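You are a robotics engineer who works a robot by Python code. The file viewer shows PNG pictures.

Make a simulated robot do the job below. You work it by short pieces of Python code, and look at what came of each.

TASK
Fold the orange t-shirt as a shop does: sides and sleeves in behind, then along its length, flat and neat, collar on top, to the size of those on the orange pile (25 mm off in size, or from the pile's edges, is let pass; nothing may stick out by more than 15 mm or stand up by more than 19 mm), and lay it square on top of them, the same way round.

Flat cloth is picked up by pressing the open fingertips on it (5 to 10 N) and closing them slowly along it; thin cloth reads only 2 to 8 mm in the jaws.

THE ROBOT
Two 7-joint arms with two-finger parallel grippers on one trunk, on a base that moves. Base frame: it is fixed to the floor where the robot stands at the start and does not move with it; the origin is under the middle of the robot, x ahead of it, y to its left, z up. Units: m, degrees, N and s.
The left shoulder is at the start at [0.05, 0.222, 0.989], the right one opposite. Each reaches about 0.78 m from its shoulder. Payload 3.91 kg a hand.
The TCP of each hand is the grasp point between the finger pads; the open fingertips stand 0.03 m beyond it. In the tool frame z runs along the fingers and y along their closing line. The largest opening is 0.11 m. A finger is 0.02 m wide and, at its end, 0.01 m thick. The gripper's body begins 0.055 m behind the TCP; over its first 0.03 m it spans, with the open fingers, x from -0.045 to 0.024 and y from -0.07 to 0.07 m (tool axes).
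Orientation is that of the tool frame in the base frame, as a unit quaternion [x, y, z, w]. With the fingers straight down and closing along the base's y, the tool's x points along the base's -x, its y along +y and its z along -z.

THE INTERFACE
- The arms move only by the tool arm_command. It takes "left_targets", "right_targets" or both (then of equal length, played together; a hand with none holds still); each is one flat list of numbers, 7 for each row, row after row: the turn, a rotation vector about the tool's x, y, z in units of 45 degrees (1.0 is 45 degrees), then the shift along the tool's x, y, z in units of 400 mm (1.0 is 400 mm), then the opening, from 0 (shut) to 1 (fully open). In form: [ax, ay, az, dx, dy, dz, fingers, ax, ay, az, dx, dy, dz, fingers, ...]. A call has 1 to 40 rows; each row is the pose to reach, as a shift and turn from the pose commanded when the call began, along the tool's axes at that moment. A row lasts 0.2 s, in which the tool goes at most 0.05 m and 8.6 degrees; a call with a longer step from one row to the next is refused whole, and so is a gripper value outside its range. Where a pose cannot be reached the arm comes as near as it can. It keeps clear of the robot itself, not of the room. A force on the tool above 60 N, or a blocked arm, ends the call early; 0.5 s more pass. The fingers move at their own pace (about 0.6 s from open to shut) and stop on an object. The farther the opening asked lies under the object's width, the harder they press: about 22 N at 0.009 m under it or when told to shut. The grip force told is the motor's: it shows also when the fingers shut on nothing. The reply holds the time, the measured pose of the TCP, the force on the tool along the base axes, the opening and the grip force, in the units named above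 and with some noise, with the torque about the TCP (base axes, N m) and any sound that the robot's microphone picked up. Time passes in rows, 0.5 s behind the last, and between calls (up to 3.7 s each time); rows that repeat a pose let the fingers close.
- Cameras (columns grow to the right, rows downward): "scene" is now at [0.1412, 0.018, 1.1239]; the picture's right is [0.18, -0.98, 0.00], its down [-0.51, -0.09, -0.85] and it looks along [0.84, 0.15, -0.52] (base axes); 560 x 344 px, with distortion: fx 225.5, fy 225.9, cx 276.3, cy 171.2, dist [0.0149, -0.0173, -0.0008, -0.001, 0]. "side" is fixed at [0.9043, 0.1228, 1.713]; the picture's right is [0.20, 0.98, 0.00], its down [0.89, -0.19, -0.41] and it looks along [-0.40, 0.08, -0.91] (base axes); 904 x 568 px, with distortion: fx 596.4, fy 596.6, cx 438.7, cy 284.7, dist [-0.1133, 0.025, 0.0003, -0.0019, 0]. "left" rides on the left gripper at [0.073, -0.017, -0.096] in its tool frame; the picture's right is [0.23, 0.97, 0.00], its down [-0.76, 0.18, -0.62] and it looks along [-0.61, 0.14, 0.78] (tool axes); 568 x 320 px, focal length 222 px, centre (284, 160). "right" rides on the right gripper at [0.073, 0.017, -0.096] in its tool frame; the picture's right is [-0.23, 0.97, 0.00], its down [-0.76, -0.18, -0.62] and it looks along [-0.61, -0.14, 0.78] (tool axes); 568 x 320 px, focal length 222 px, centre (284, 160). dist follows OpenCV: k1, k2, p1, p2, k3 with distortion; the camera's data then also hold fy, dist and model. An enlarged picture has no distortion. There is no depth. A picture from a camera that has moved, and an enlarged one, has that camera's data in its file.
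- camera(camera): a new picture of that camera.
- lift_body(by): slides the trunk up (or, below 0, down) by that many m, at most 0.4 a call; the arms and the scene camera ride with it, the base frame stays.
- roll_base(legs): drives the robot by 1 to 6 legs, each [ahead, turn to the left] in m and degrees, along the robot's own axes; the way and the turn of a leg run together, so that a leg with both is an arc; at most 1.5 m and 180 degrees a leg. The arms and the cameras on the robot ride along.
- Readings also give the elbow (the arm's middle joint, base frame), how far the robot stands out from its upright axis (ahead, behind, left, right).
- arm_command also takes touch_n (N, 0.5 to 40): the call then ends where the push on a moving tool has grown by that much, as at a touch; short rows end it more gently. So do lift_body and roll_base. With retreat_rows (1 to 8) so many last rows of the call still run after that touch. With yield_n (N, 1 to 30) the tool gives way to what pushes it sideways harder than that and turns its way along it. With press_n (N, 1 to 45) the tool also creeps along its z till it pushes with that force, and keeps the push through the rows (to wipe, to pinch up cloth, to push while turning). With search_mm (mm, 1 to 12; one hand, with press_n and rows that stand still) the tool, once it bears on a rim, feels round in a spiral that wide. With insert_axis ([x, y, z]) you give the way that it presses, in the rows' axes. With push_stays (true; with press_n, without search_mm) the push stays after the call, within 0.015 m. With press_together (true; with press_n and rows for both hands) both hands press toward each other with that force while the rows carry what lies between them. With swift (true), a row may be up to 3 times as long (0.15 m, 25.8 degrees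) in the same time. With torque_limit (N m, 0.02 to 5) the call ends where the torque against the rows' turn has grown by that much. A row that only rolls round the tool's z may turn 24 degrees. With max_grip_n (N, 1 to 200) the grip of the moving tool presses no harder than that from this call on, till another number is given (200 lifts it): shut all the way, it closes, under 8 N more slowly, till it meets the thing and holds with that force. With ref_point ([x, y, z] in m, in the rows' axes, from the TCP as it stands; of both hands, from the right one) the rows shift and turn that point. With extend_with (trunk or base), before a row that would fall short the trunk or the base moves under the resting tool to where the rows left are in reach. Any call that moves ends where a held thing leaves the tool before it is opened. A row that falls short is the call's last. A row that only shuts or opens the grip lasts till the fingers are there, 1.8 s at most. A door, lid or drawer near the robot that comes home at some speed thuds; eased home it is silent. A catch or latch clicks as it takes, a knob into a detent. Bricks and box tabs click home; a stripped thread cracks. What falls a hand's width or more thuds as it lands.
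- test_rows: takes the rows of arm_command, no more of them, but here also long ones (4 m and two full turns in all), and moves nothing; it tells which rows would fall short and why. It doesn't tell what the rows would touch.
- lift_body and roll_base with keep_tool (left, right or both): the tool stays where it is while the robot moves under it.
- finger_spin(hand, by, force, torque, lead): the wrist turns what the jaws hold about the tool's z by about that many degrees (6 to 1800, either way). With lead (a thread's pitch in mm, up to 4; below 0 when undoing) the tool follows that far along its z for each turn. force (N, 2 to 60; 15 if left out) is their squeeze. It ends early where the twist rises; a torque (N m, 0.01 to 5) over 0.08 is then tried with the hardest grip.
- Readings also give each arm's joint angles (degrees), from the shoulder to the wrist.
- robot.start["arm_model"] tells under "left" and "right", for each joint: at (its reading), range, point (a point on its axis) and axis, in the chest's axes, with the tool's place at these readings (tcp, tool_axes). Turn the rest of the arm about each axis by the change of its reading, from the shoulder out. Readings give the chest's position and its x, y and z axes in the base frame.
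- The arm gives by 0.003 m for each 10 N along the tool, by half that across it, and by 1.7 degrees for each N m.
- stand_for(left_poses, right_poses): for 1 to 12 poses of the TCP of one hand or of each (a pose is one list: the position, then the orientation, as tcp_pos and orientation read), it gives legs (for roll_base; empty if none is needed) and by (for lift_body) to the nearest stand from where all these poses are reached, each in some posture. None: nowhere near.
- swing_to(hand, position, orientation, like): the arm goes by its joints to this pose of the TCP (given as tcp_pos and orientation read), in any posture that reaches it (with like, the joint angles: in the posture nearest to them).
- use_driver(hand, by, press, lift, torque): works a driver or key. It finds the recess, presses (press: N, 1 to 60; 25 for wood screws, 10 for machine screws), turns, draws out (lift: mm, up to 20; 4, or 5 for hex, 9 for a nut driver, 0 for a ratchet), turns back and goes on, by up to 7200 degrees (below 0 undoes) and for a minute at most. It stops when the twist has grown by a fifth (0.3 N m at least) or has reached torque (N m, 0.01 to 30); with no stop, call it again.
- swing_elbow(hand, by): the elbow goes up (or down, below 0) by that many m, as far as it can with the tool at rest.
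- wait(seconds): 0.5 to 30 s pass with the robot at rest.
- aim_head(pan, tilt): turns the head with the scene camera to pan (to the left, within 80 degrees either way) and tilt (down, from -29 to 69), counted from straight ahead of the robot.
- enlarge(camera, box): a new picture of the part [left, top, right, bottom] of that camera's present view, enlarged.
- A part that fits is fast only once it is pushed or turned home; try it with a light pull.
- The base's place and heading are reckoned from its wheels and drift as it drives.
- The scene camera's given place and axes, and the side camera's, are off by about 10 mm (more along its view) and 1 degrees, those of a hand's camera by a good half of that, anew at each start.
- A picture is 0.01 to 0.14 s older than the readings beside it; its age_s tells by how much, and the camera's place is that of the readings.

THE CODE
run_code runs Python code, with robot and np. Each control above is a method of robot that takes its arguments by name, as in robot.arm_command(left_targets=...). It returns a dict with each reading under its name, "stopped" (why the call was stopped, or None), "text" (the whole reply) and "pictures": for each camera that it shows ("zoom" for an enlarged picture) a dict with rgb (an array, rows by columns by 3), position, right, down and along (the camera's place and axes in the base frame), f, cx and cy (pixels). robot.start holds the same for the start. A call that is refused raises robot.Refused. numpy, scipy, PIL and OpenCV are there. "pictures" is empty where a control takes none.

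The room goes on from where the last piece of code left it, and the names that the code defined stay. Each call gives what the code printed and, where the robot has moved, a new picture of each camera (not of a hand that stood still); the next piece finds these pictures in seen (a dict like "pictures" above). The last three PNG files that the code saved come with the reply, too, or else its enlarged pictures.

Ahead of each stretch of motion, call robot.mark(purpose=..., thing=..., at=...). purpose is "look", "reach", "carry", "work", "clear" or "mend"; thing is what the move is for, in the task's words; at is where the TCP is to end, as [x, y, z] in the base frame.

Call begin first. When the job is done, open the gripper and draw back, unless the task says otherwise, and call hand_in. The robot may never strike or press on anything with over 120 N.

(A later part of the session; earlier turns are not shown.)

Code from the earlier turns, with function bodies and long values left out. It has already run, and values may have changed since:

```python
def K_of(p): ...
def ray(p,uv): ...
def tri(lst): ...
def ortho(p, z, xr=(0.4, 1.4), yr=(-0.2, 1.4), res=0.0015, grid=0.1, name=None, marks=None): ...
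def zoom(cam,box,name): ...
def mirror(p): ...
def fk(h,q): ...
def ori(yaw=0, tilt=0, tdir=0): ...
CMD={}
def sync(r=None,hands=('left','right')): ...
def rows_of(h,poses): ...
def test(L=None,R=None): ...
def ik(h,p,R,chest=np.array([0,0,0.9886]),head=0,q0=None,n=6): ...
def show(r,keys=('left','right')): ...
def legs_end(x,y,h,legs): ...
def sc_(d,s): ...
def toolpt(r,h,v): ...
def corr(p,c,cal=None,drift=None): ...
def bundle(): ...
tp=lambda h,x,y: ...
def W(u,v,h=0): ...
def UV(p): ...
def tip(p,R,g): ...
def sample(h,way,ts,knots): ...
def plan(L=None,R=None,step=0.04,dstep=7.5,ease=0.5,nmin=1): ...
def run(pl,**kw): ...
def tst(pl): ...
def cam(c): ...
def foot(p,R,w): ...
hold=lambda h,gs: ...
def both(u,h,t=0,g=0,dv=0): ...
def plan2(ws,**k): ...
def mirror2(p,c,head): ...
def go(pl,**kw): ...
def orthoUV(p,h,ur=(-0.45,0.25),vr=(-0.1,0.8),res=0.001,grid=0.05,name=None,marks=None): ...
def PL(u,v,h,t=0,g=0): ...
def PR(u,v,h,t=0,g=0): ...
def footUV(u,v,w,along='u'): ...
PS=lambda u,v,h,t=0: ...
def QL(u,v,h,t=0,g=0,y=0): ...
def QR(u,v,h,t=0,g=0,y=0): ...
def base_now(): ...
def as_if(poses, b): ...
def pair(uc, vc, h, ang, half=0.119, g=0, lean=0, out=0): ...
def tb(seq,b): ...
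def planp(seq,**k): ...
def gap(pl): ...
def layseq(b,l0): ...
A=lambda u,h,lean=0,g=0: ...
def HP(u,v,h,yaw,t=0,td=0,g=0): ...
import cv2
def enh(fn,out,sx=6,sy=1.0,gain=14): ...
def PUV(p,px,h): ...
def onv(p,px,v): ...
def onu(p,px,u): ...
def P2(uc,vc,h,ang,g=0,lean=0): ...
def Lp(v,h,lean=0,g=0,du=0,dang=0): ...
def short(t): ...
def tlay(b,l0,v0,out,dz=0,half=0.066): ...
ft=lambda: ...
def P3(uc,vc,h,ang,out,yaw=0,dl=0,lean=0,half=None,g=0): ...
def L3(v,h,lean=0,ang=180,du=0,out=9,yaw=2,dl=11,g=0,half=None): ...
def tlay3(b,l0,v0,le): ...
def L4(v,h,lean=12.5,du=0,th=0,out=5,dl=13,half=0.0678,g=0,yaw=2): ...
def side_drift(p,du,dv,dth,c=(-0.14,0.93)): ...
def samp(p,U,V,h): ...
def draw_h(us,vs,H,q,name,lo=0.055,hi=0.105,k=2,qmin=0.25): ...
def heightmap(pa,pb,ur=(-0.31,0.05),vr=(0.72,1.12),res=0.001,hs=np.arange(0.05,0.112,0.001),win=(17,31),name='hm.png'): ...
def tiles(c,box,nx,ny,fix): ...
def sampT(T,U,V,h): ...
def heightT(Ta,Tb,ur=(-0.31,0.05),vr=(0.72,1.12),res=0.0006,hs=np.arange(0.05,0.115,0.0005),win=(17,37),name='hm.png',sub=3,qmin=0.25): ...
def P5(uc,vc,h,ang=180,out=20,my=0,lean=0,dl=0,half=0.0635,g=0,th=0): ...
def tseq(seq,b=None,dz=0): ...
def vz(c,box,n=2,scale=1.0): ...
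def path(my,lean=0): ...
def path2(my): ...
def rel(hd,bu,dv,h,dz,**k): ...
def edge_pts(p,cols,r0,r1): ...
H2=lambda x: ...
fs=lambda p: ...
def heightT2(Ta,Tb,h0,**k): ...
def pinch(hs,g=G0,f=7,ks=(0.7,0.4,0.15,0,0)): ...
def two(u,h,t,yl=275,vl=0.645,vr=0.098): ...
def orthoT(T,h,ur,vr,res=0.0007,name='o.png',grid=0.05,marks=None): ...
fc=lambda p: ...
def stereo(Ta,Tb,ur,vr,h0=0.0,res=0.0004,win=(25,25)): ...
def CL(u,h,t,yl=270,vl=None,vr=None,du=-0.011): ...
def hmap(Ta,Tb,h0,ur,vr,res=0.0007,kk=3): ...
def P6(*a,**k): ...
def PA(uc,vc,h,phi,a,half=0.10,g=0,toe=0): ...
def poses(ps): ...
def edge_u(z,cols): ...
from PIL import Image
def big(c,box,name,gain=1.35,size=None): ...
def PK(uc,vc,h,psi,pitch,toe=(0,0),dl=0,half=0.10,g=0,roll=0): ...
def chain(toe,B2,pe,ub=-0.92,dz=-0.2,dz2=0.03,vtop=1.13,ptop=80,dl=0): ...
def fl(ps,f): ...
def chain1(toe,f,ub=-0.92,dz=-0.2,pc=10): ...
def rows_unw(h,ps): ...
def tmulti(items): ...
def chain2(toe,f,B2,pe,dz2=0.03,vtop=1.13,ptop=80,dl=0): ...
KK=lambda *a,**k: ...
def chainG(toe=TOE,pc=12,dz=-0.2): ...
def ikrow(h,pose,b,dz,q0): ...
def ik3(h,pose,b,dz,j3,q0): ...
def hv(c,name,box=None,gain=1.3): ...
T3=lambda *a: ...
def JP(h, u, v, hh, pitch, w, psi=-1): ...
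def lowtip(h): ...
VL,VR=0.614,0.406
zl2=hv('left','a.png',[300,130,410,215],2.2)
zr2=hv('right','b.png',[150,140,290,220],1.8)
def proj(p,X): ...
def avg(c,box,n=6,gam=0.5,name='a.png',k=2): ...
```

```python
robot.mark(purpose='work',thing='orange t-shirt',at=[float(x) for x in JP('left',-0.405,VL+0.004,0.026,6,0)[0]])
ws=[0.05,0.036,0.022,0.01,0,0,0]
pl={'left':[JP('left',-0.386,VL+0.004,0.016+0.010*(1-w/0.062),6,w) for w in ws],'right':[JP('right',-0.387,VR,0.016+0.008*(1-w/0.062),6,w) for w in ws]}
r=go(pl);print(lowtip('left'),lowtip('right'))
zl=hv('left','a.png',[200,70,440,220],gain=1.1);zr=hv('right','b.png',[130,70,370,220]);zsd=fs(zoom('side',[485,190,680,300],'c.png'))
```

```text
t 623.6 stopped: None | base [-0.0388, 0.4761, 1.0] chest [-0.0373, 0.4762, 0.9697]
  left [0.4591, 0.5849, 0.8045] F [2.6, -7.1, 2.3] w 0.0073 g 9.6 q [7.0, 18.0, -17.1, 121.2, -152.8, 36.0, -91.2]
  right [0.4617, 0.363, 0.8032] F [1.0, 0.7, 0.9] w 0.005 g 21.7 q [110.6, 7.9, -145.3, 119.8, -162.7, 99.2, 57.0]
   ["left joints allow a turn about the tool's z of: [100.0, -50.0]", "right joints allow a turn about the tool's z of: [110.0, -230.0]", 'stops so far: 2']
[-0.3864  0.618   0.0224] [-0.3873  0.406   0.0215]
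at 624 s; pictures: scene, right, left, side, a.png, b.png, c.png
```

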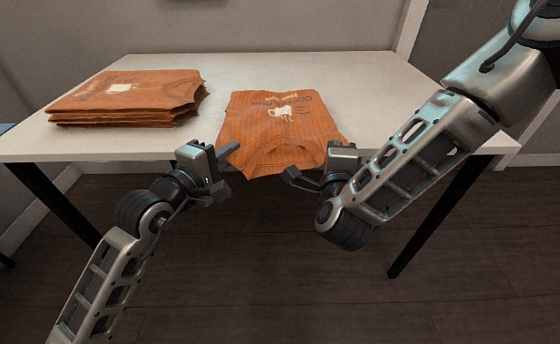

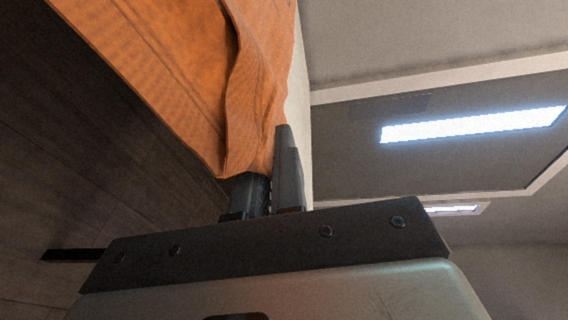

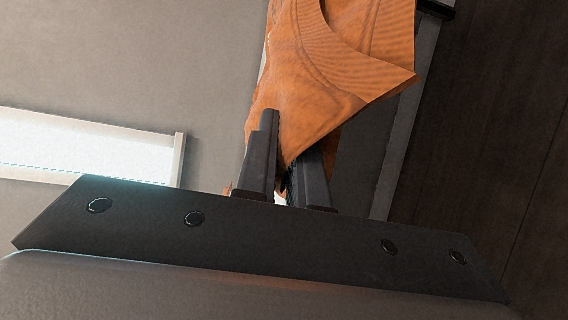

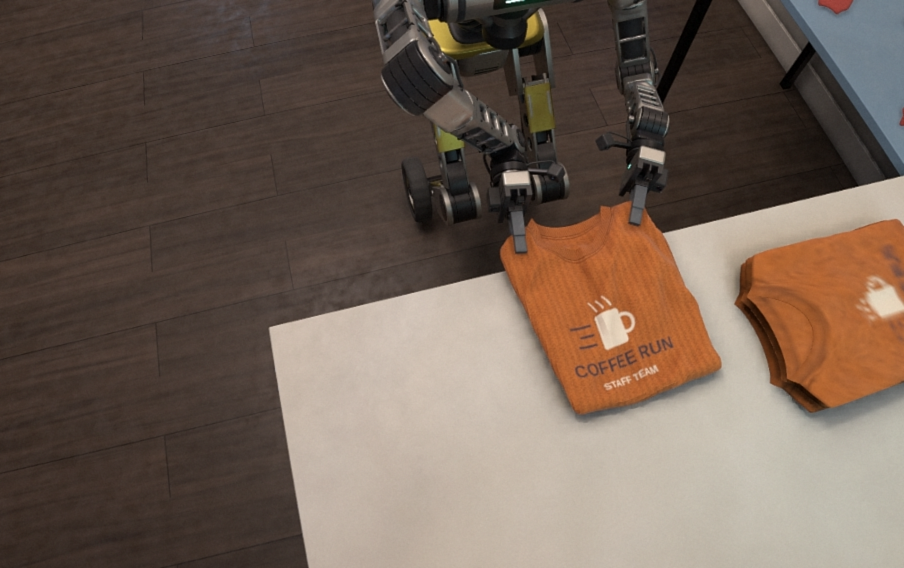

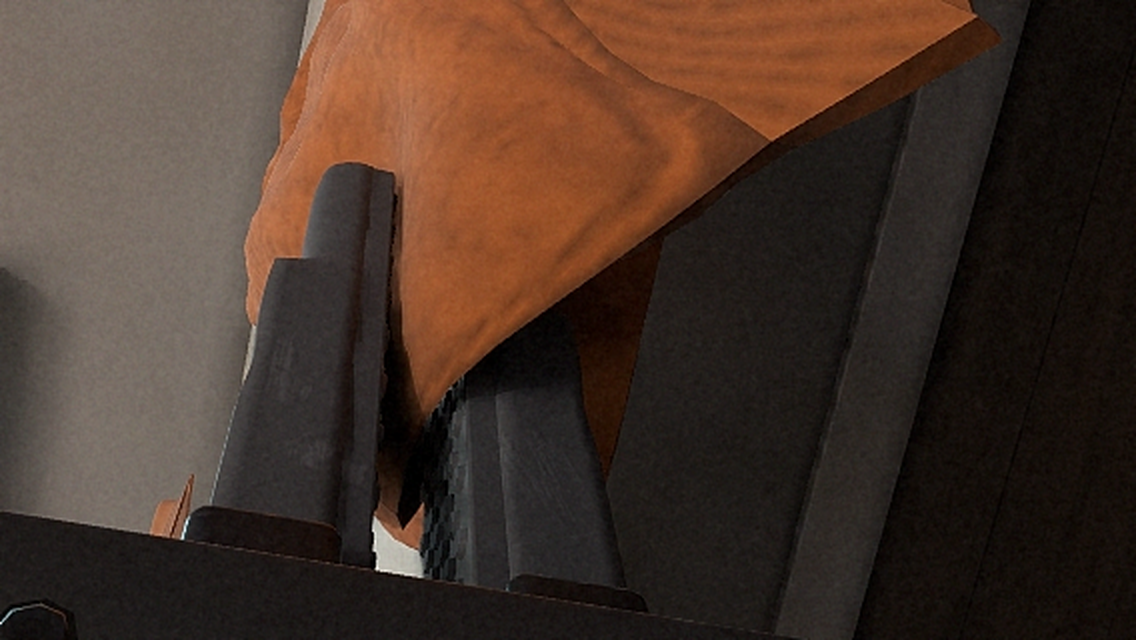

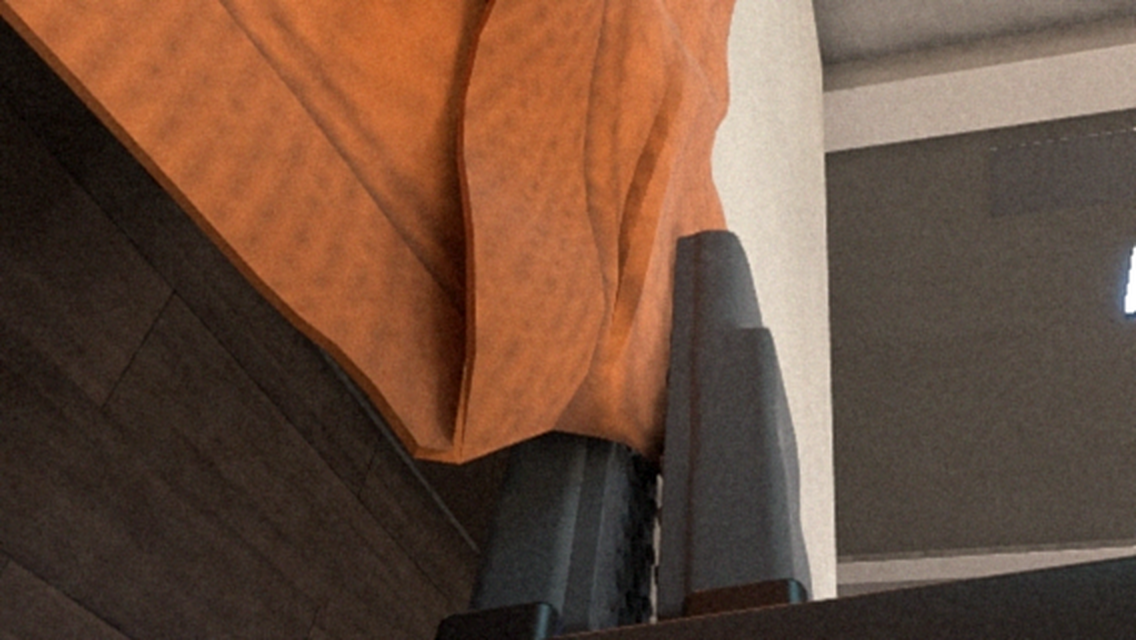

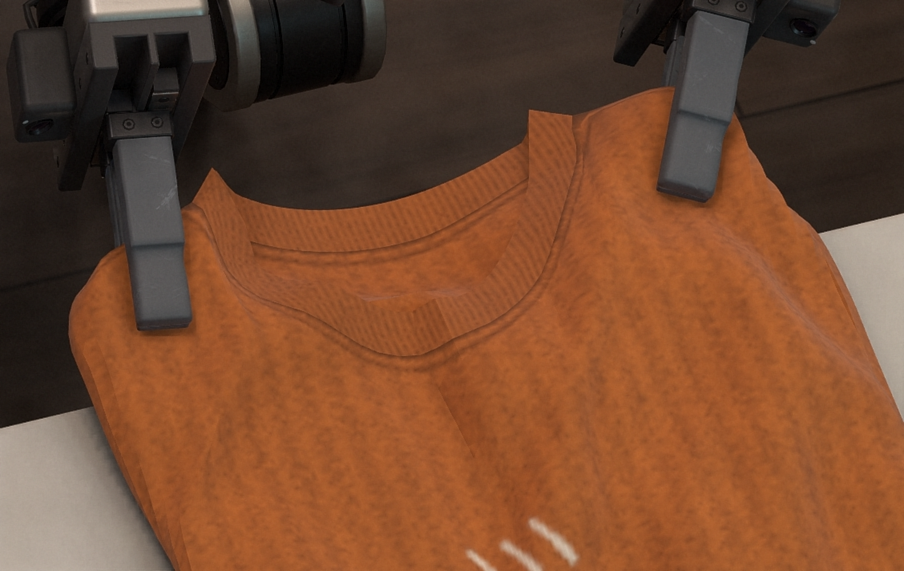

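```python
robot.mark(purpose='mend',thing='orange t-shirt',at=[float(x) for x in JP('left',-0.403,VL+0.004,0.022,6,0)[0]])
pl=plan([JP('left',-0.403,VL+0.004,0.024,6,0)],[JP('right',-0.404,VR,0.024,6,0)],step=0.006)
r=go(pl);print(lowtip('left'),lowtip('right'))
zl=avg('left',[240,70,440,215],gam=0.6,name='a.png',n=3);zr=avg('right',[130,90,330,220],gam=0.6,name='b.png',n=3)
Ts=tiles('side',[490,185,735,425],2,3,fs)
orthoT(Ts,0.022,(-0.50,-0.08),(0.32,0.75),res=0.0005,name='c.png')
```

```text
t 625.0 stopped: None | base [-0.0388, 0.4761, 1.0] chest [-0.0372, 0.4762, 0.9697]
  left [0.4426, 0.584, 0.8025] F [2.4, -6.9, 2.7] w 0.0073 g 9.6 q [3.8, 18.0, -16.7, 124.3, -154.1, 36.0, -91.0]
  right [0.4453, 0.363, 0.8028] F [1.0, 0.4, 0.2] w 0.005 g 21.8 q [110.2, 7.7, -144.9, 122.7, -162.4, 102.5, 57.8]
   ["left joints allow a turn about the tool's z of: [100.0, -40.0]", "right joints allow a turn about the tool's z of: [110.0, -230.0]", 'stops so far: 2']
[-0.4034  0.618   0.0204] [-0.4043  0.406   0.0215]
at 626 s; pictures: scene, right, left, side, a.png, b.png, c.png
```

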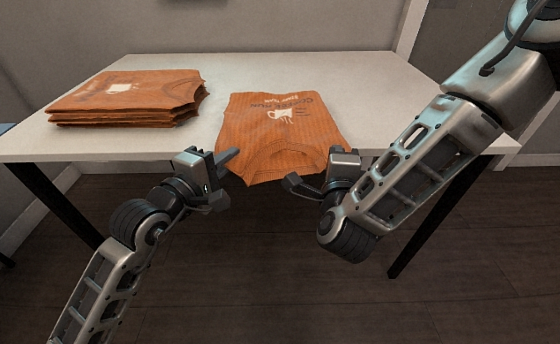

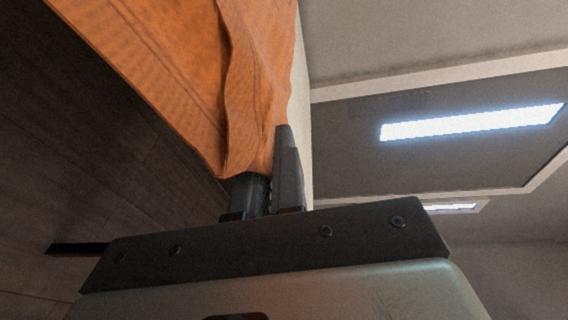

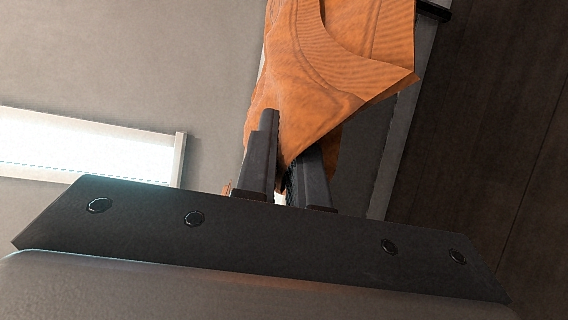

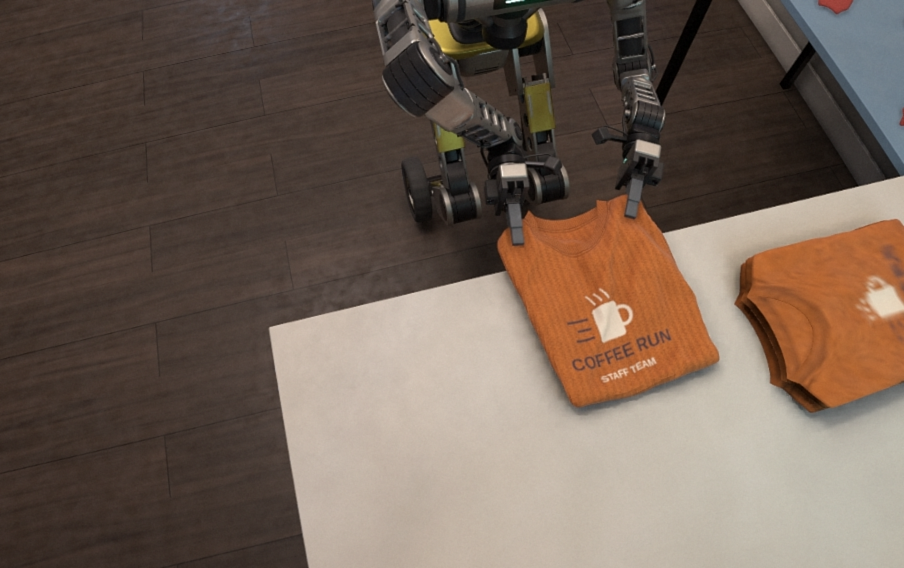

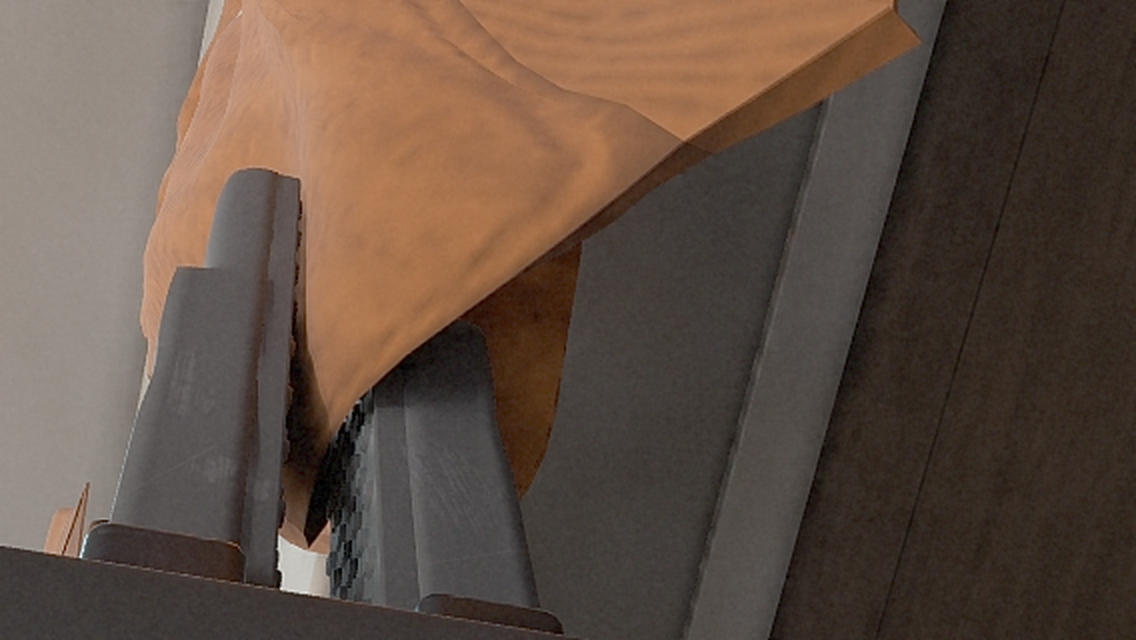

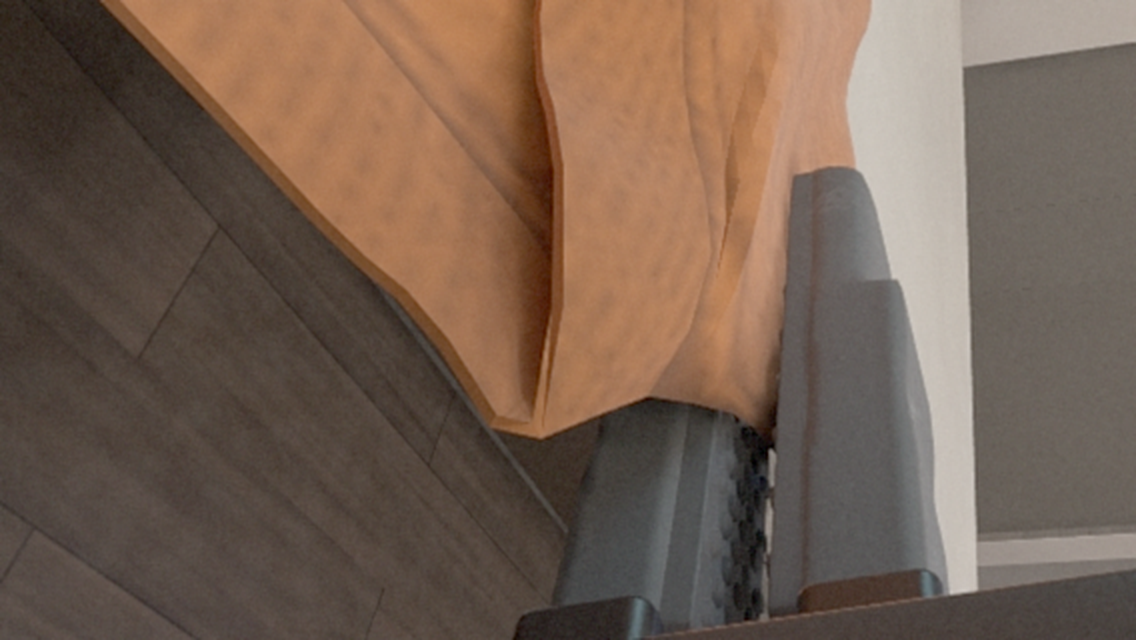

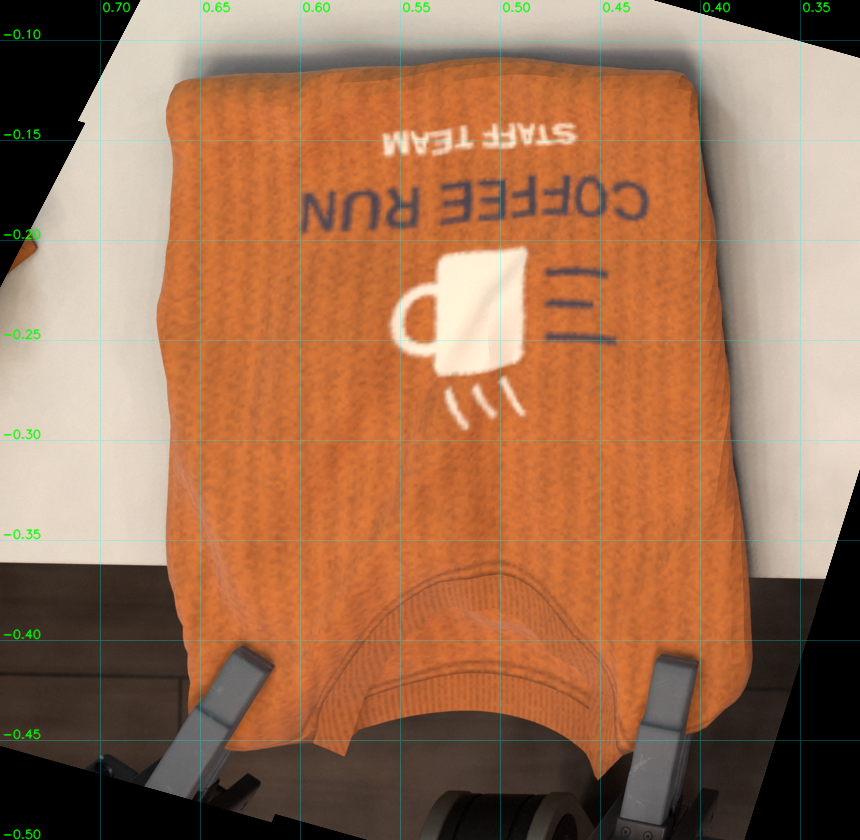

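```python
print(np.round(UV(zl['position']),3))
for px in[(582,250),(555,420),(525,495),(300,548)]:
    print(px,[onu(zl,H2(px),u) for u in(-0.405,-0.395,-0.385)])
print(np.round(UV(zr['position']),3))
for px in[(598,420),(540,440),(490,430),(390,295),(250,150),(100,0),(560,520)]:
    print(px,[onu(zr,H2(px),u) for u in(-0.405,-0.39)])
zs=avg('scene',[205,130,365,195],gam=0.6,name='a.png')
zs2=avg('scene',[208,135,258,185],gam=0.6,name='b.png')
```

```text
[-0.542  0.621  0.051]
(582, 250) [array([-0.405,  0.61 , -0.015]), array([-0.395,  0.609, -0.02 ]), array([-0.385,  0.608, -0.025])]
(555, 420) [array([-0.405,  0.635, -0.017]), array([-0.395,  0.637, -0.022]), array([-0.385,  0.638, -0.027])]
(525, 495) [array([-0.405,  0.648, -0.015]), array([-0.395,  0.65 , -0.02 ]), array([-0.385,  0.652, -0.025])]
(300, 548) [array([-0.405,  0.661,  0.018]), array([-0.395,  0.664,  0.016]), array([-0.385,  0.666,  0.014])]
[-0.512  0.512  0.059]
(598, 420) [array([-0.405,  0.371, -0.02 ]), array([-0.39 ,  0.351, -0.031])]
(540, 440) [array([-0.405,  0.367, -0.033]), array([-0.39 ,  0.346, -0.046])]
(490, 430) [array([-0.405,  0.371, -0.041]), array([-0.39 ,  0.351, -0.055])]
(390, 295) [array([-0.405,  0.407, -0.04 ]), array([-0.39 ,  0.392, -0.053])]
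(250, 150) [array([-0.405,  0.437, -0.043]), array([-0.39 ,  0.426, -0.057])]
(100, 0) [array([-0.405,  0.46 , -0.046]), array([-0.39 ,  0.453, -0.061])]
(560, 520) [array([-0.405,  0.339, -0.041]), array([-0.39 ,  0.315, -0.055])]
at 627 s; pictures: a.png, b.png
```

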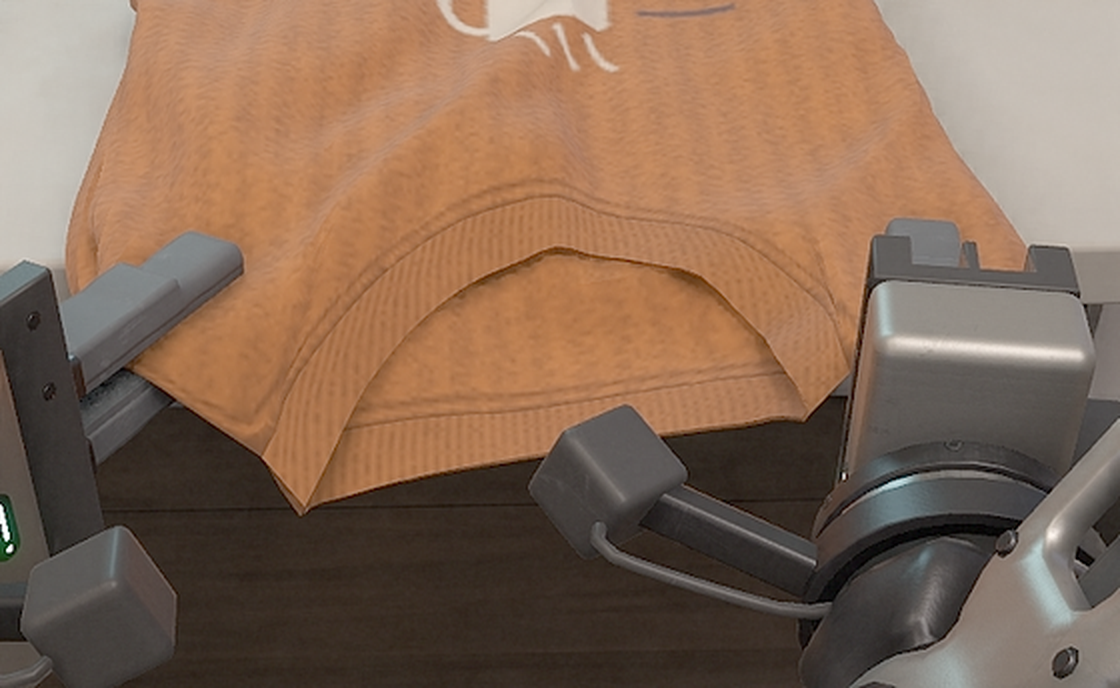

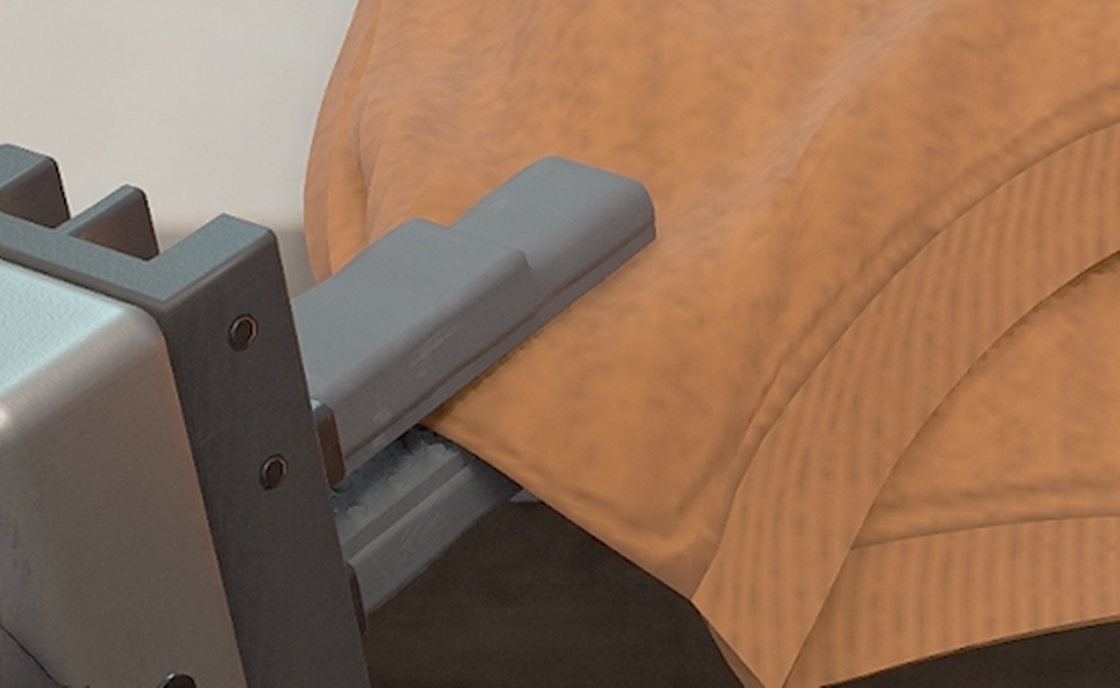

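```python
wsL=[(-0.403,0.012,0.026),(-0.404,0.002,0.046),(-0.405,-0.010,0.066),(-0.406,-0.024,0.084),(-0.407,-0.038,0.10),(-0.407,-0.049,0.11),(-0.407,-0.054,0.11)]
pl={'left':[JP('left',u,VL+0.004,h,6,w) for u,h,w in wsL],'right':[JP('right',u-0.001,VR,h*1.04 if h<0 else h,6,w) for u,h,w in wsL]}
robot.mark(purpose='mend',thing='orange t-shirt',at=[float(x) for x in JP('left',-0.38,VL+0.004,0.016,6,0.06)[0]])
r=go(pl);print(lowtip('left'),lowtip('right'))
zlb=avg('left',[200,50,440,215],gam=0.6,name='a.png',n=3);zrb=avg('right',[110,70,350,220],gam=0.6,name='b.png',n=3);zs=avg('scene',[205,130,365,205],gam=0.6,name='c.png',n=3)
```

```text
t 629.5 stopped: None | base [-0.0388, 0.4761, 1.0] chest [-0.0372, 0.4762, 0.9696]
  left [0.4449, 0.584, 0.7804] F [2.9, -6.9, 2.8] w 0.1099 g 0.0 q [2.0, 17.5, -16.8, 121.3, -152.4, 32.3, -94.4]
  right [0.4464, 0.3626, 0.778] F [-0.3, 0.7, -1.3] w 0.1099 g 0.0 q [106.0, 6.4, -146.5, 119.7, -164.3, 103.3, 59.2]
   ["left joints allow a turn about the tool's z of: [90.0, -40.0]", "right joints allow a turn about the tool's z of: [110.0, -230.0]", 'stops so far: 2']
[-0.407  0.618 -0.054] [-0.408   0.406  -0.0561]
at 630 s; pictures: scene, right, left, side, a.png, b.png, c.png
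```

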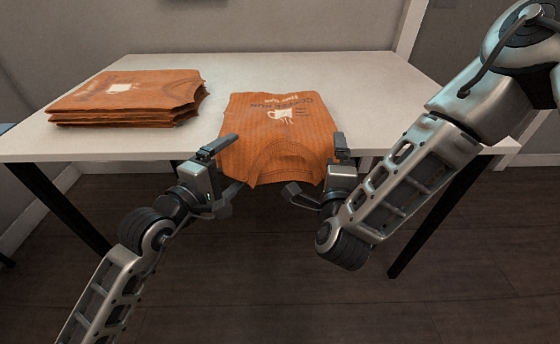

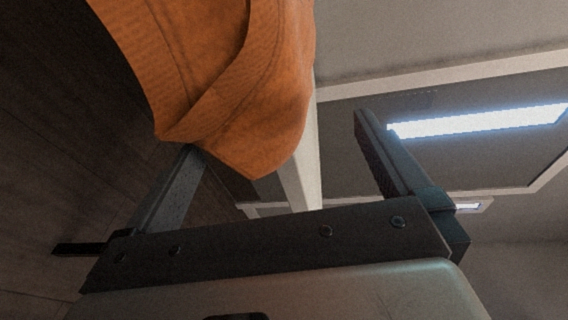

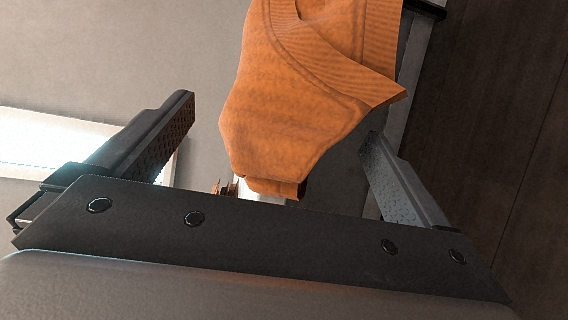

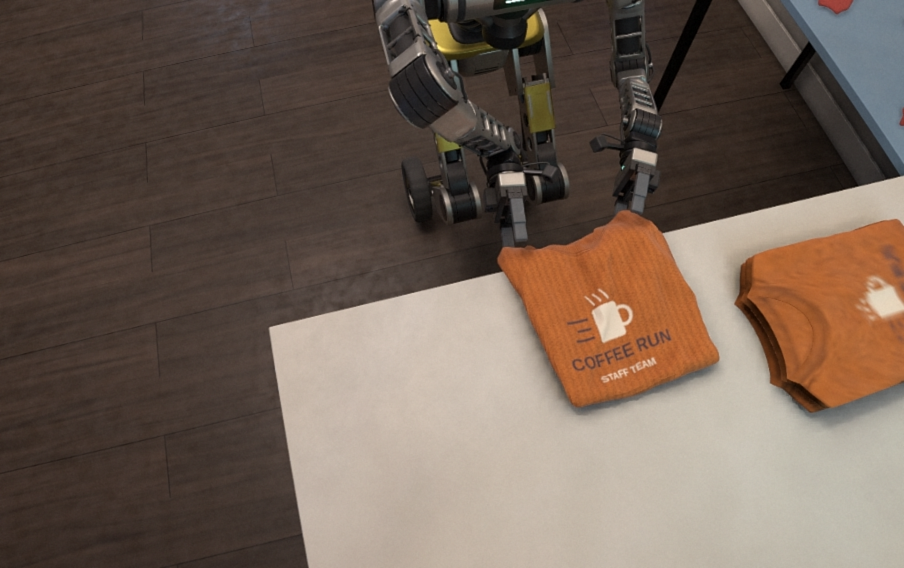

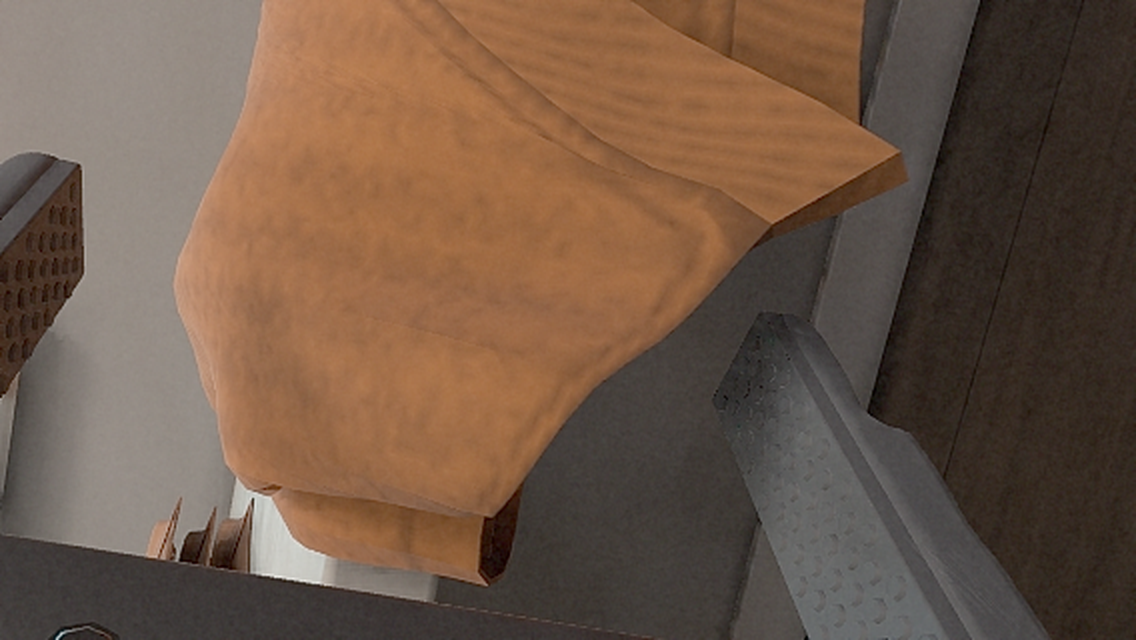

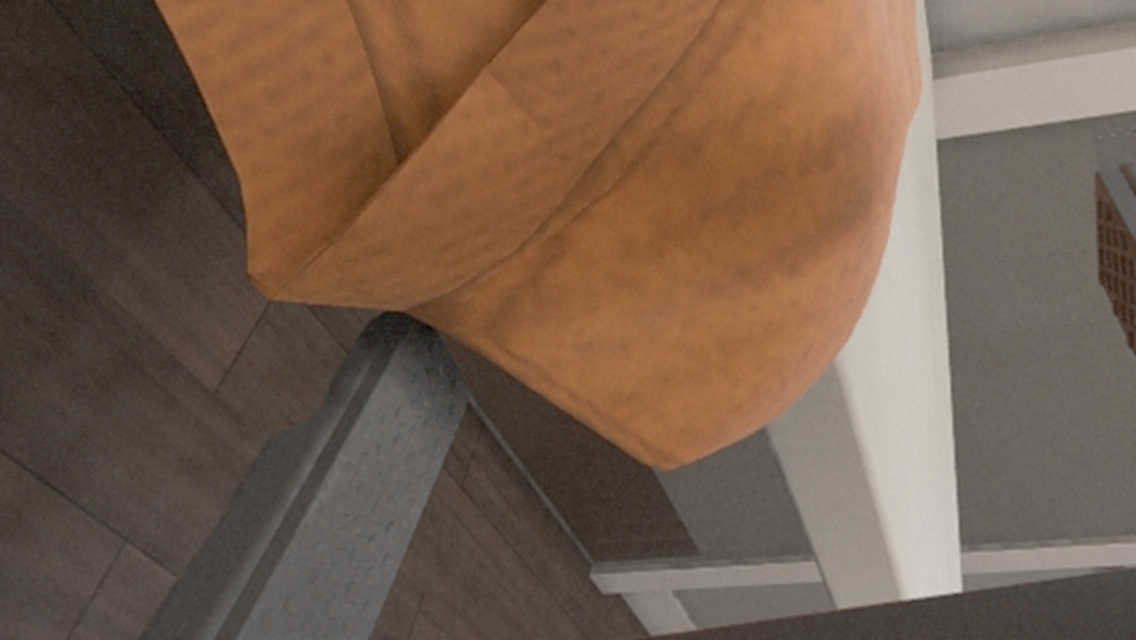

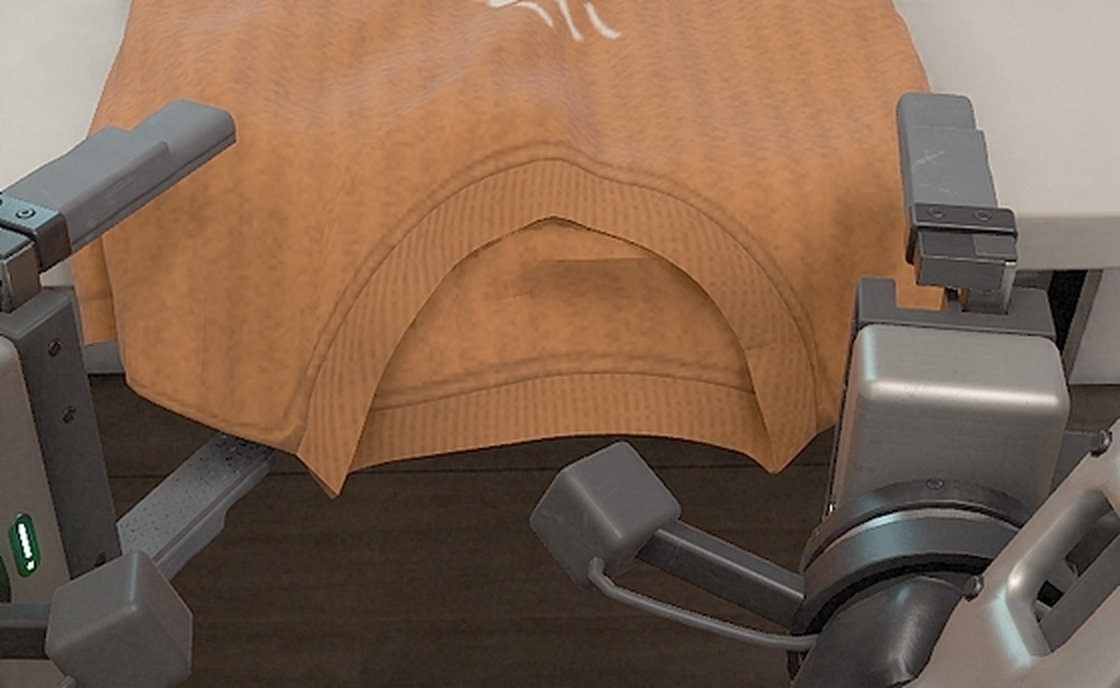

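```python
print('hem corner',T3((zlb,(480,575)),(zs,(86,343))),T3((zlb,(483,520)),(zs,(112,343))))
print('Lsh corner',T3((zlb,(492,515)),(zs,(127,384))),'L neck',T3((zlb,(772,224)),(zs,(297,450))),'Ltip',T3((zlb,(902,153)),(zs,(335,496))))
print('R neck',T3((zrb,(415,310)),(zs,(820,432))),'Rtip',T3((zrb,(268,298)),(zs,(777,473))))
print([onu(zrb,H2((670,469)),u) for u in(-0.41,-0.40,-0.39)])
# rim: lines seen by scene and hand cameras
def line_x(a,pa,b,pb):
    na=np.cross(ray(a,H2(pa[0]))[0],ray(a,H2(pa[1]))[0]);d=ray(b,H2(pb))[0];t=na@(np.array(a['position'])-b['position'])/(na@d);return np.round(UV(b['position']+t*d),4)
top=[(20,222),(1100,215)];low=[(50,283),(1100,269)]
ze=avg('scene',[130,140,400,175],gam=0.8,name='a.png',n=2)
print(ze['rgb'].shape)
g=cv2.GaussianBlur(ze['rgb'].astype(np.float32).mean(2),(0,0),0.8)
E=[]
for c in(20,60,500,540):
    d=np.diff(g[:,c-5:c+6].mean(1));k=np.argmin(d[140:220])+140;k2=np.argmin(d[k-26:k-5])+k-26;E.append(((c*2,(k2+1)*2),(c*2,(k+1)*2)))
print(E)
top=[E[0][0],E[3][0]];low=[E[0][1],E[3][1]]
print('rim top L',line_x(ze,top,zlb,(335,575)),'low',line_x(ze,low,zlb,(436,590)))
print('rim top R',line_x(ze,top,zrb,(840,375)),line_x(ze,top,zrb,(896,595)),'low',line_x(ze,low,zrb,(768,435)),line_x(ze,low,zrb,(834,600)))
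```

```text
hem corner (array([-0.4053,  0.6629, -0.0159]), [np.float64(0.0017), np.float64(0.0017)]) (array([-0.4095,  0.653 , -0.0128]), [np.float64(0.0023), np.float64(0.0023)])
Lsh corner (array([-0.4371,  0.6446, -0.0049]), [np.float64(0.0009), np.float64(0.0009)]) L neck (array([-0.435 ,  0.5993, -0.0363]), [np.float64(0.0009), np.float64(0.0009)]) Ltip (array([-0.443 ,  0.5884, -0.0478]), [np.float64(0.0018), np.float64(0.0018)])
R neck (array([-0.4284,  0.4344, -0.0411]), [np.float64(0.0021), np.float64(0.0021)]) Rtip (array([-0.438 ,  0.4484, -0.0491]), [np.float64(0.0021), np.float64(0.0021)])
[array([-0.41 ,  0.37 , -0.028]), array([-0.4  ,  0.356, -0.034]), array([-0.39 ,  0.342, -0.041])]
(344, 560, 3)
[((40, np.int64(324)), (40, np.int64(356))), ((120, np.int64(322)), (120, np.int64(354))), ((1000, np.int64(286)), (1000, np.int64(308))), ((1080, np.int64(306)), (1080, np.int64(342)))]
rim top L [-0.3733  0.6745  0.0034] low [-0.3769  0.6739 -0.0169]
rim top R [-0.3791  0.3565  0.0017] [-0.3782  0.2502 -0.0011] low [-0.3888  0.35   -0.0154] [-0.3918  0.276  -0.0148]
at 630 s; pictures: a.png
```

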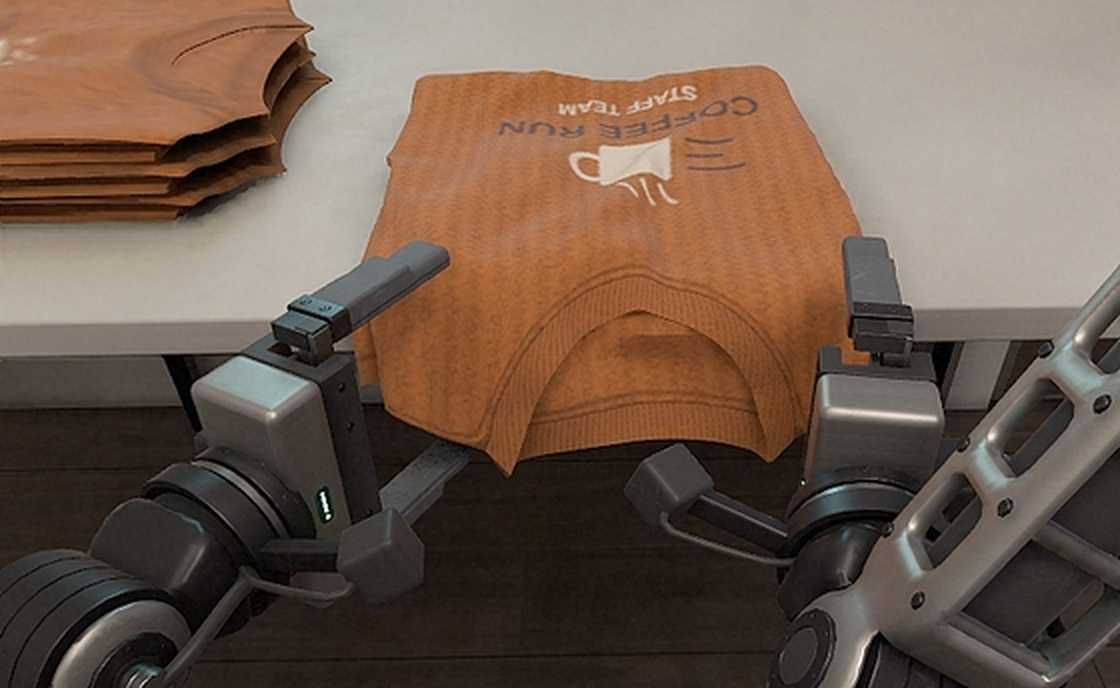

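```python
L=[JP('left',-0.374,VL+0.003,-0.052,6,0.11),JP('left',-0.3825,VL+0.003,-0.034,6,0.11),JP('left',-0.3825,VL+0.003,-0.012,6,0.10),JP('left',-0.3825,VL+0.003,0.017,6,0.066)]
R=[JP('right',-0.372,VR+0.003,-0.056,6,0.11),JP('right',-0.384,VR+0.003,-0.036,6,0.11),JP('right',-0.384,VR+0.003,-0.012,6,0.10),JP('right',-0.384,VR+0.003,0.017,6,0.066)]
pl=plan(L,R,step=0.007,dstep=4,ease=0.1);print(len(pl['left']),gap(pl))
r=go(pl,touch_n=14);print(lowtip('left'),lowtip('right'))
zl=avg('left',[240,90,440,215],gam=0.55,name='a.png',n=3);zr=avg('right',[130,90,330,220],gam=0.6,name='b.png',n=3);zs=avg('scene',[205,120,365,195],gam=0.6,name='c.png',n=3)
```

```text
18 0.06391626331836163
t 634.1 stopped: None | base [-0.0388, 0.4761, 1.0] chest [-0.0372, 0.4762, 0.9702]
  left [0.4669, 0.5836, 0.8296] F [2.3, -5.2, 2.0] w 0.0657 g 0.2 q [10.9, 16.0, -15.8, 122.1, -152.5, 41.7, -91.0]
  right [0.468, 0.3661, 0.8289] F [0.8, 0.9, -0.2] w 0.0663 g 0.2 q [114.8, 9.1, -143.2, 120.7, -160.2, 96.6, 54.5]
   ["left joints allow a turn about the tool's z of: [100.0, -50.0]", "right joints allow a turn about the tool's z of: [120.0, -230.0]", 'stops so far: 2']
[-0.3825  0.617   0.0171] [-0.384   0.409   0.0169]
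at 635 s; pictures: scene, right, left, side, a.png, b.png, c.png
```

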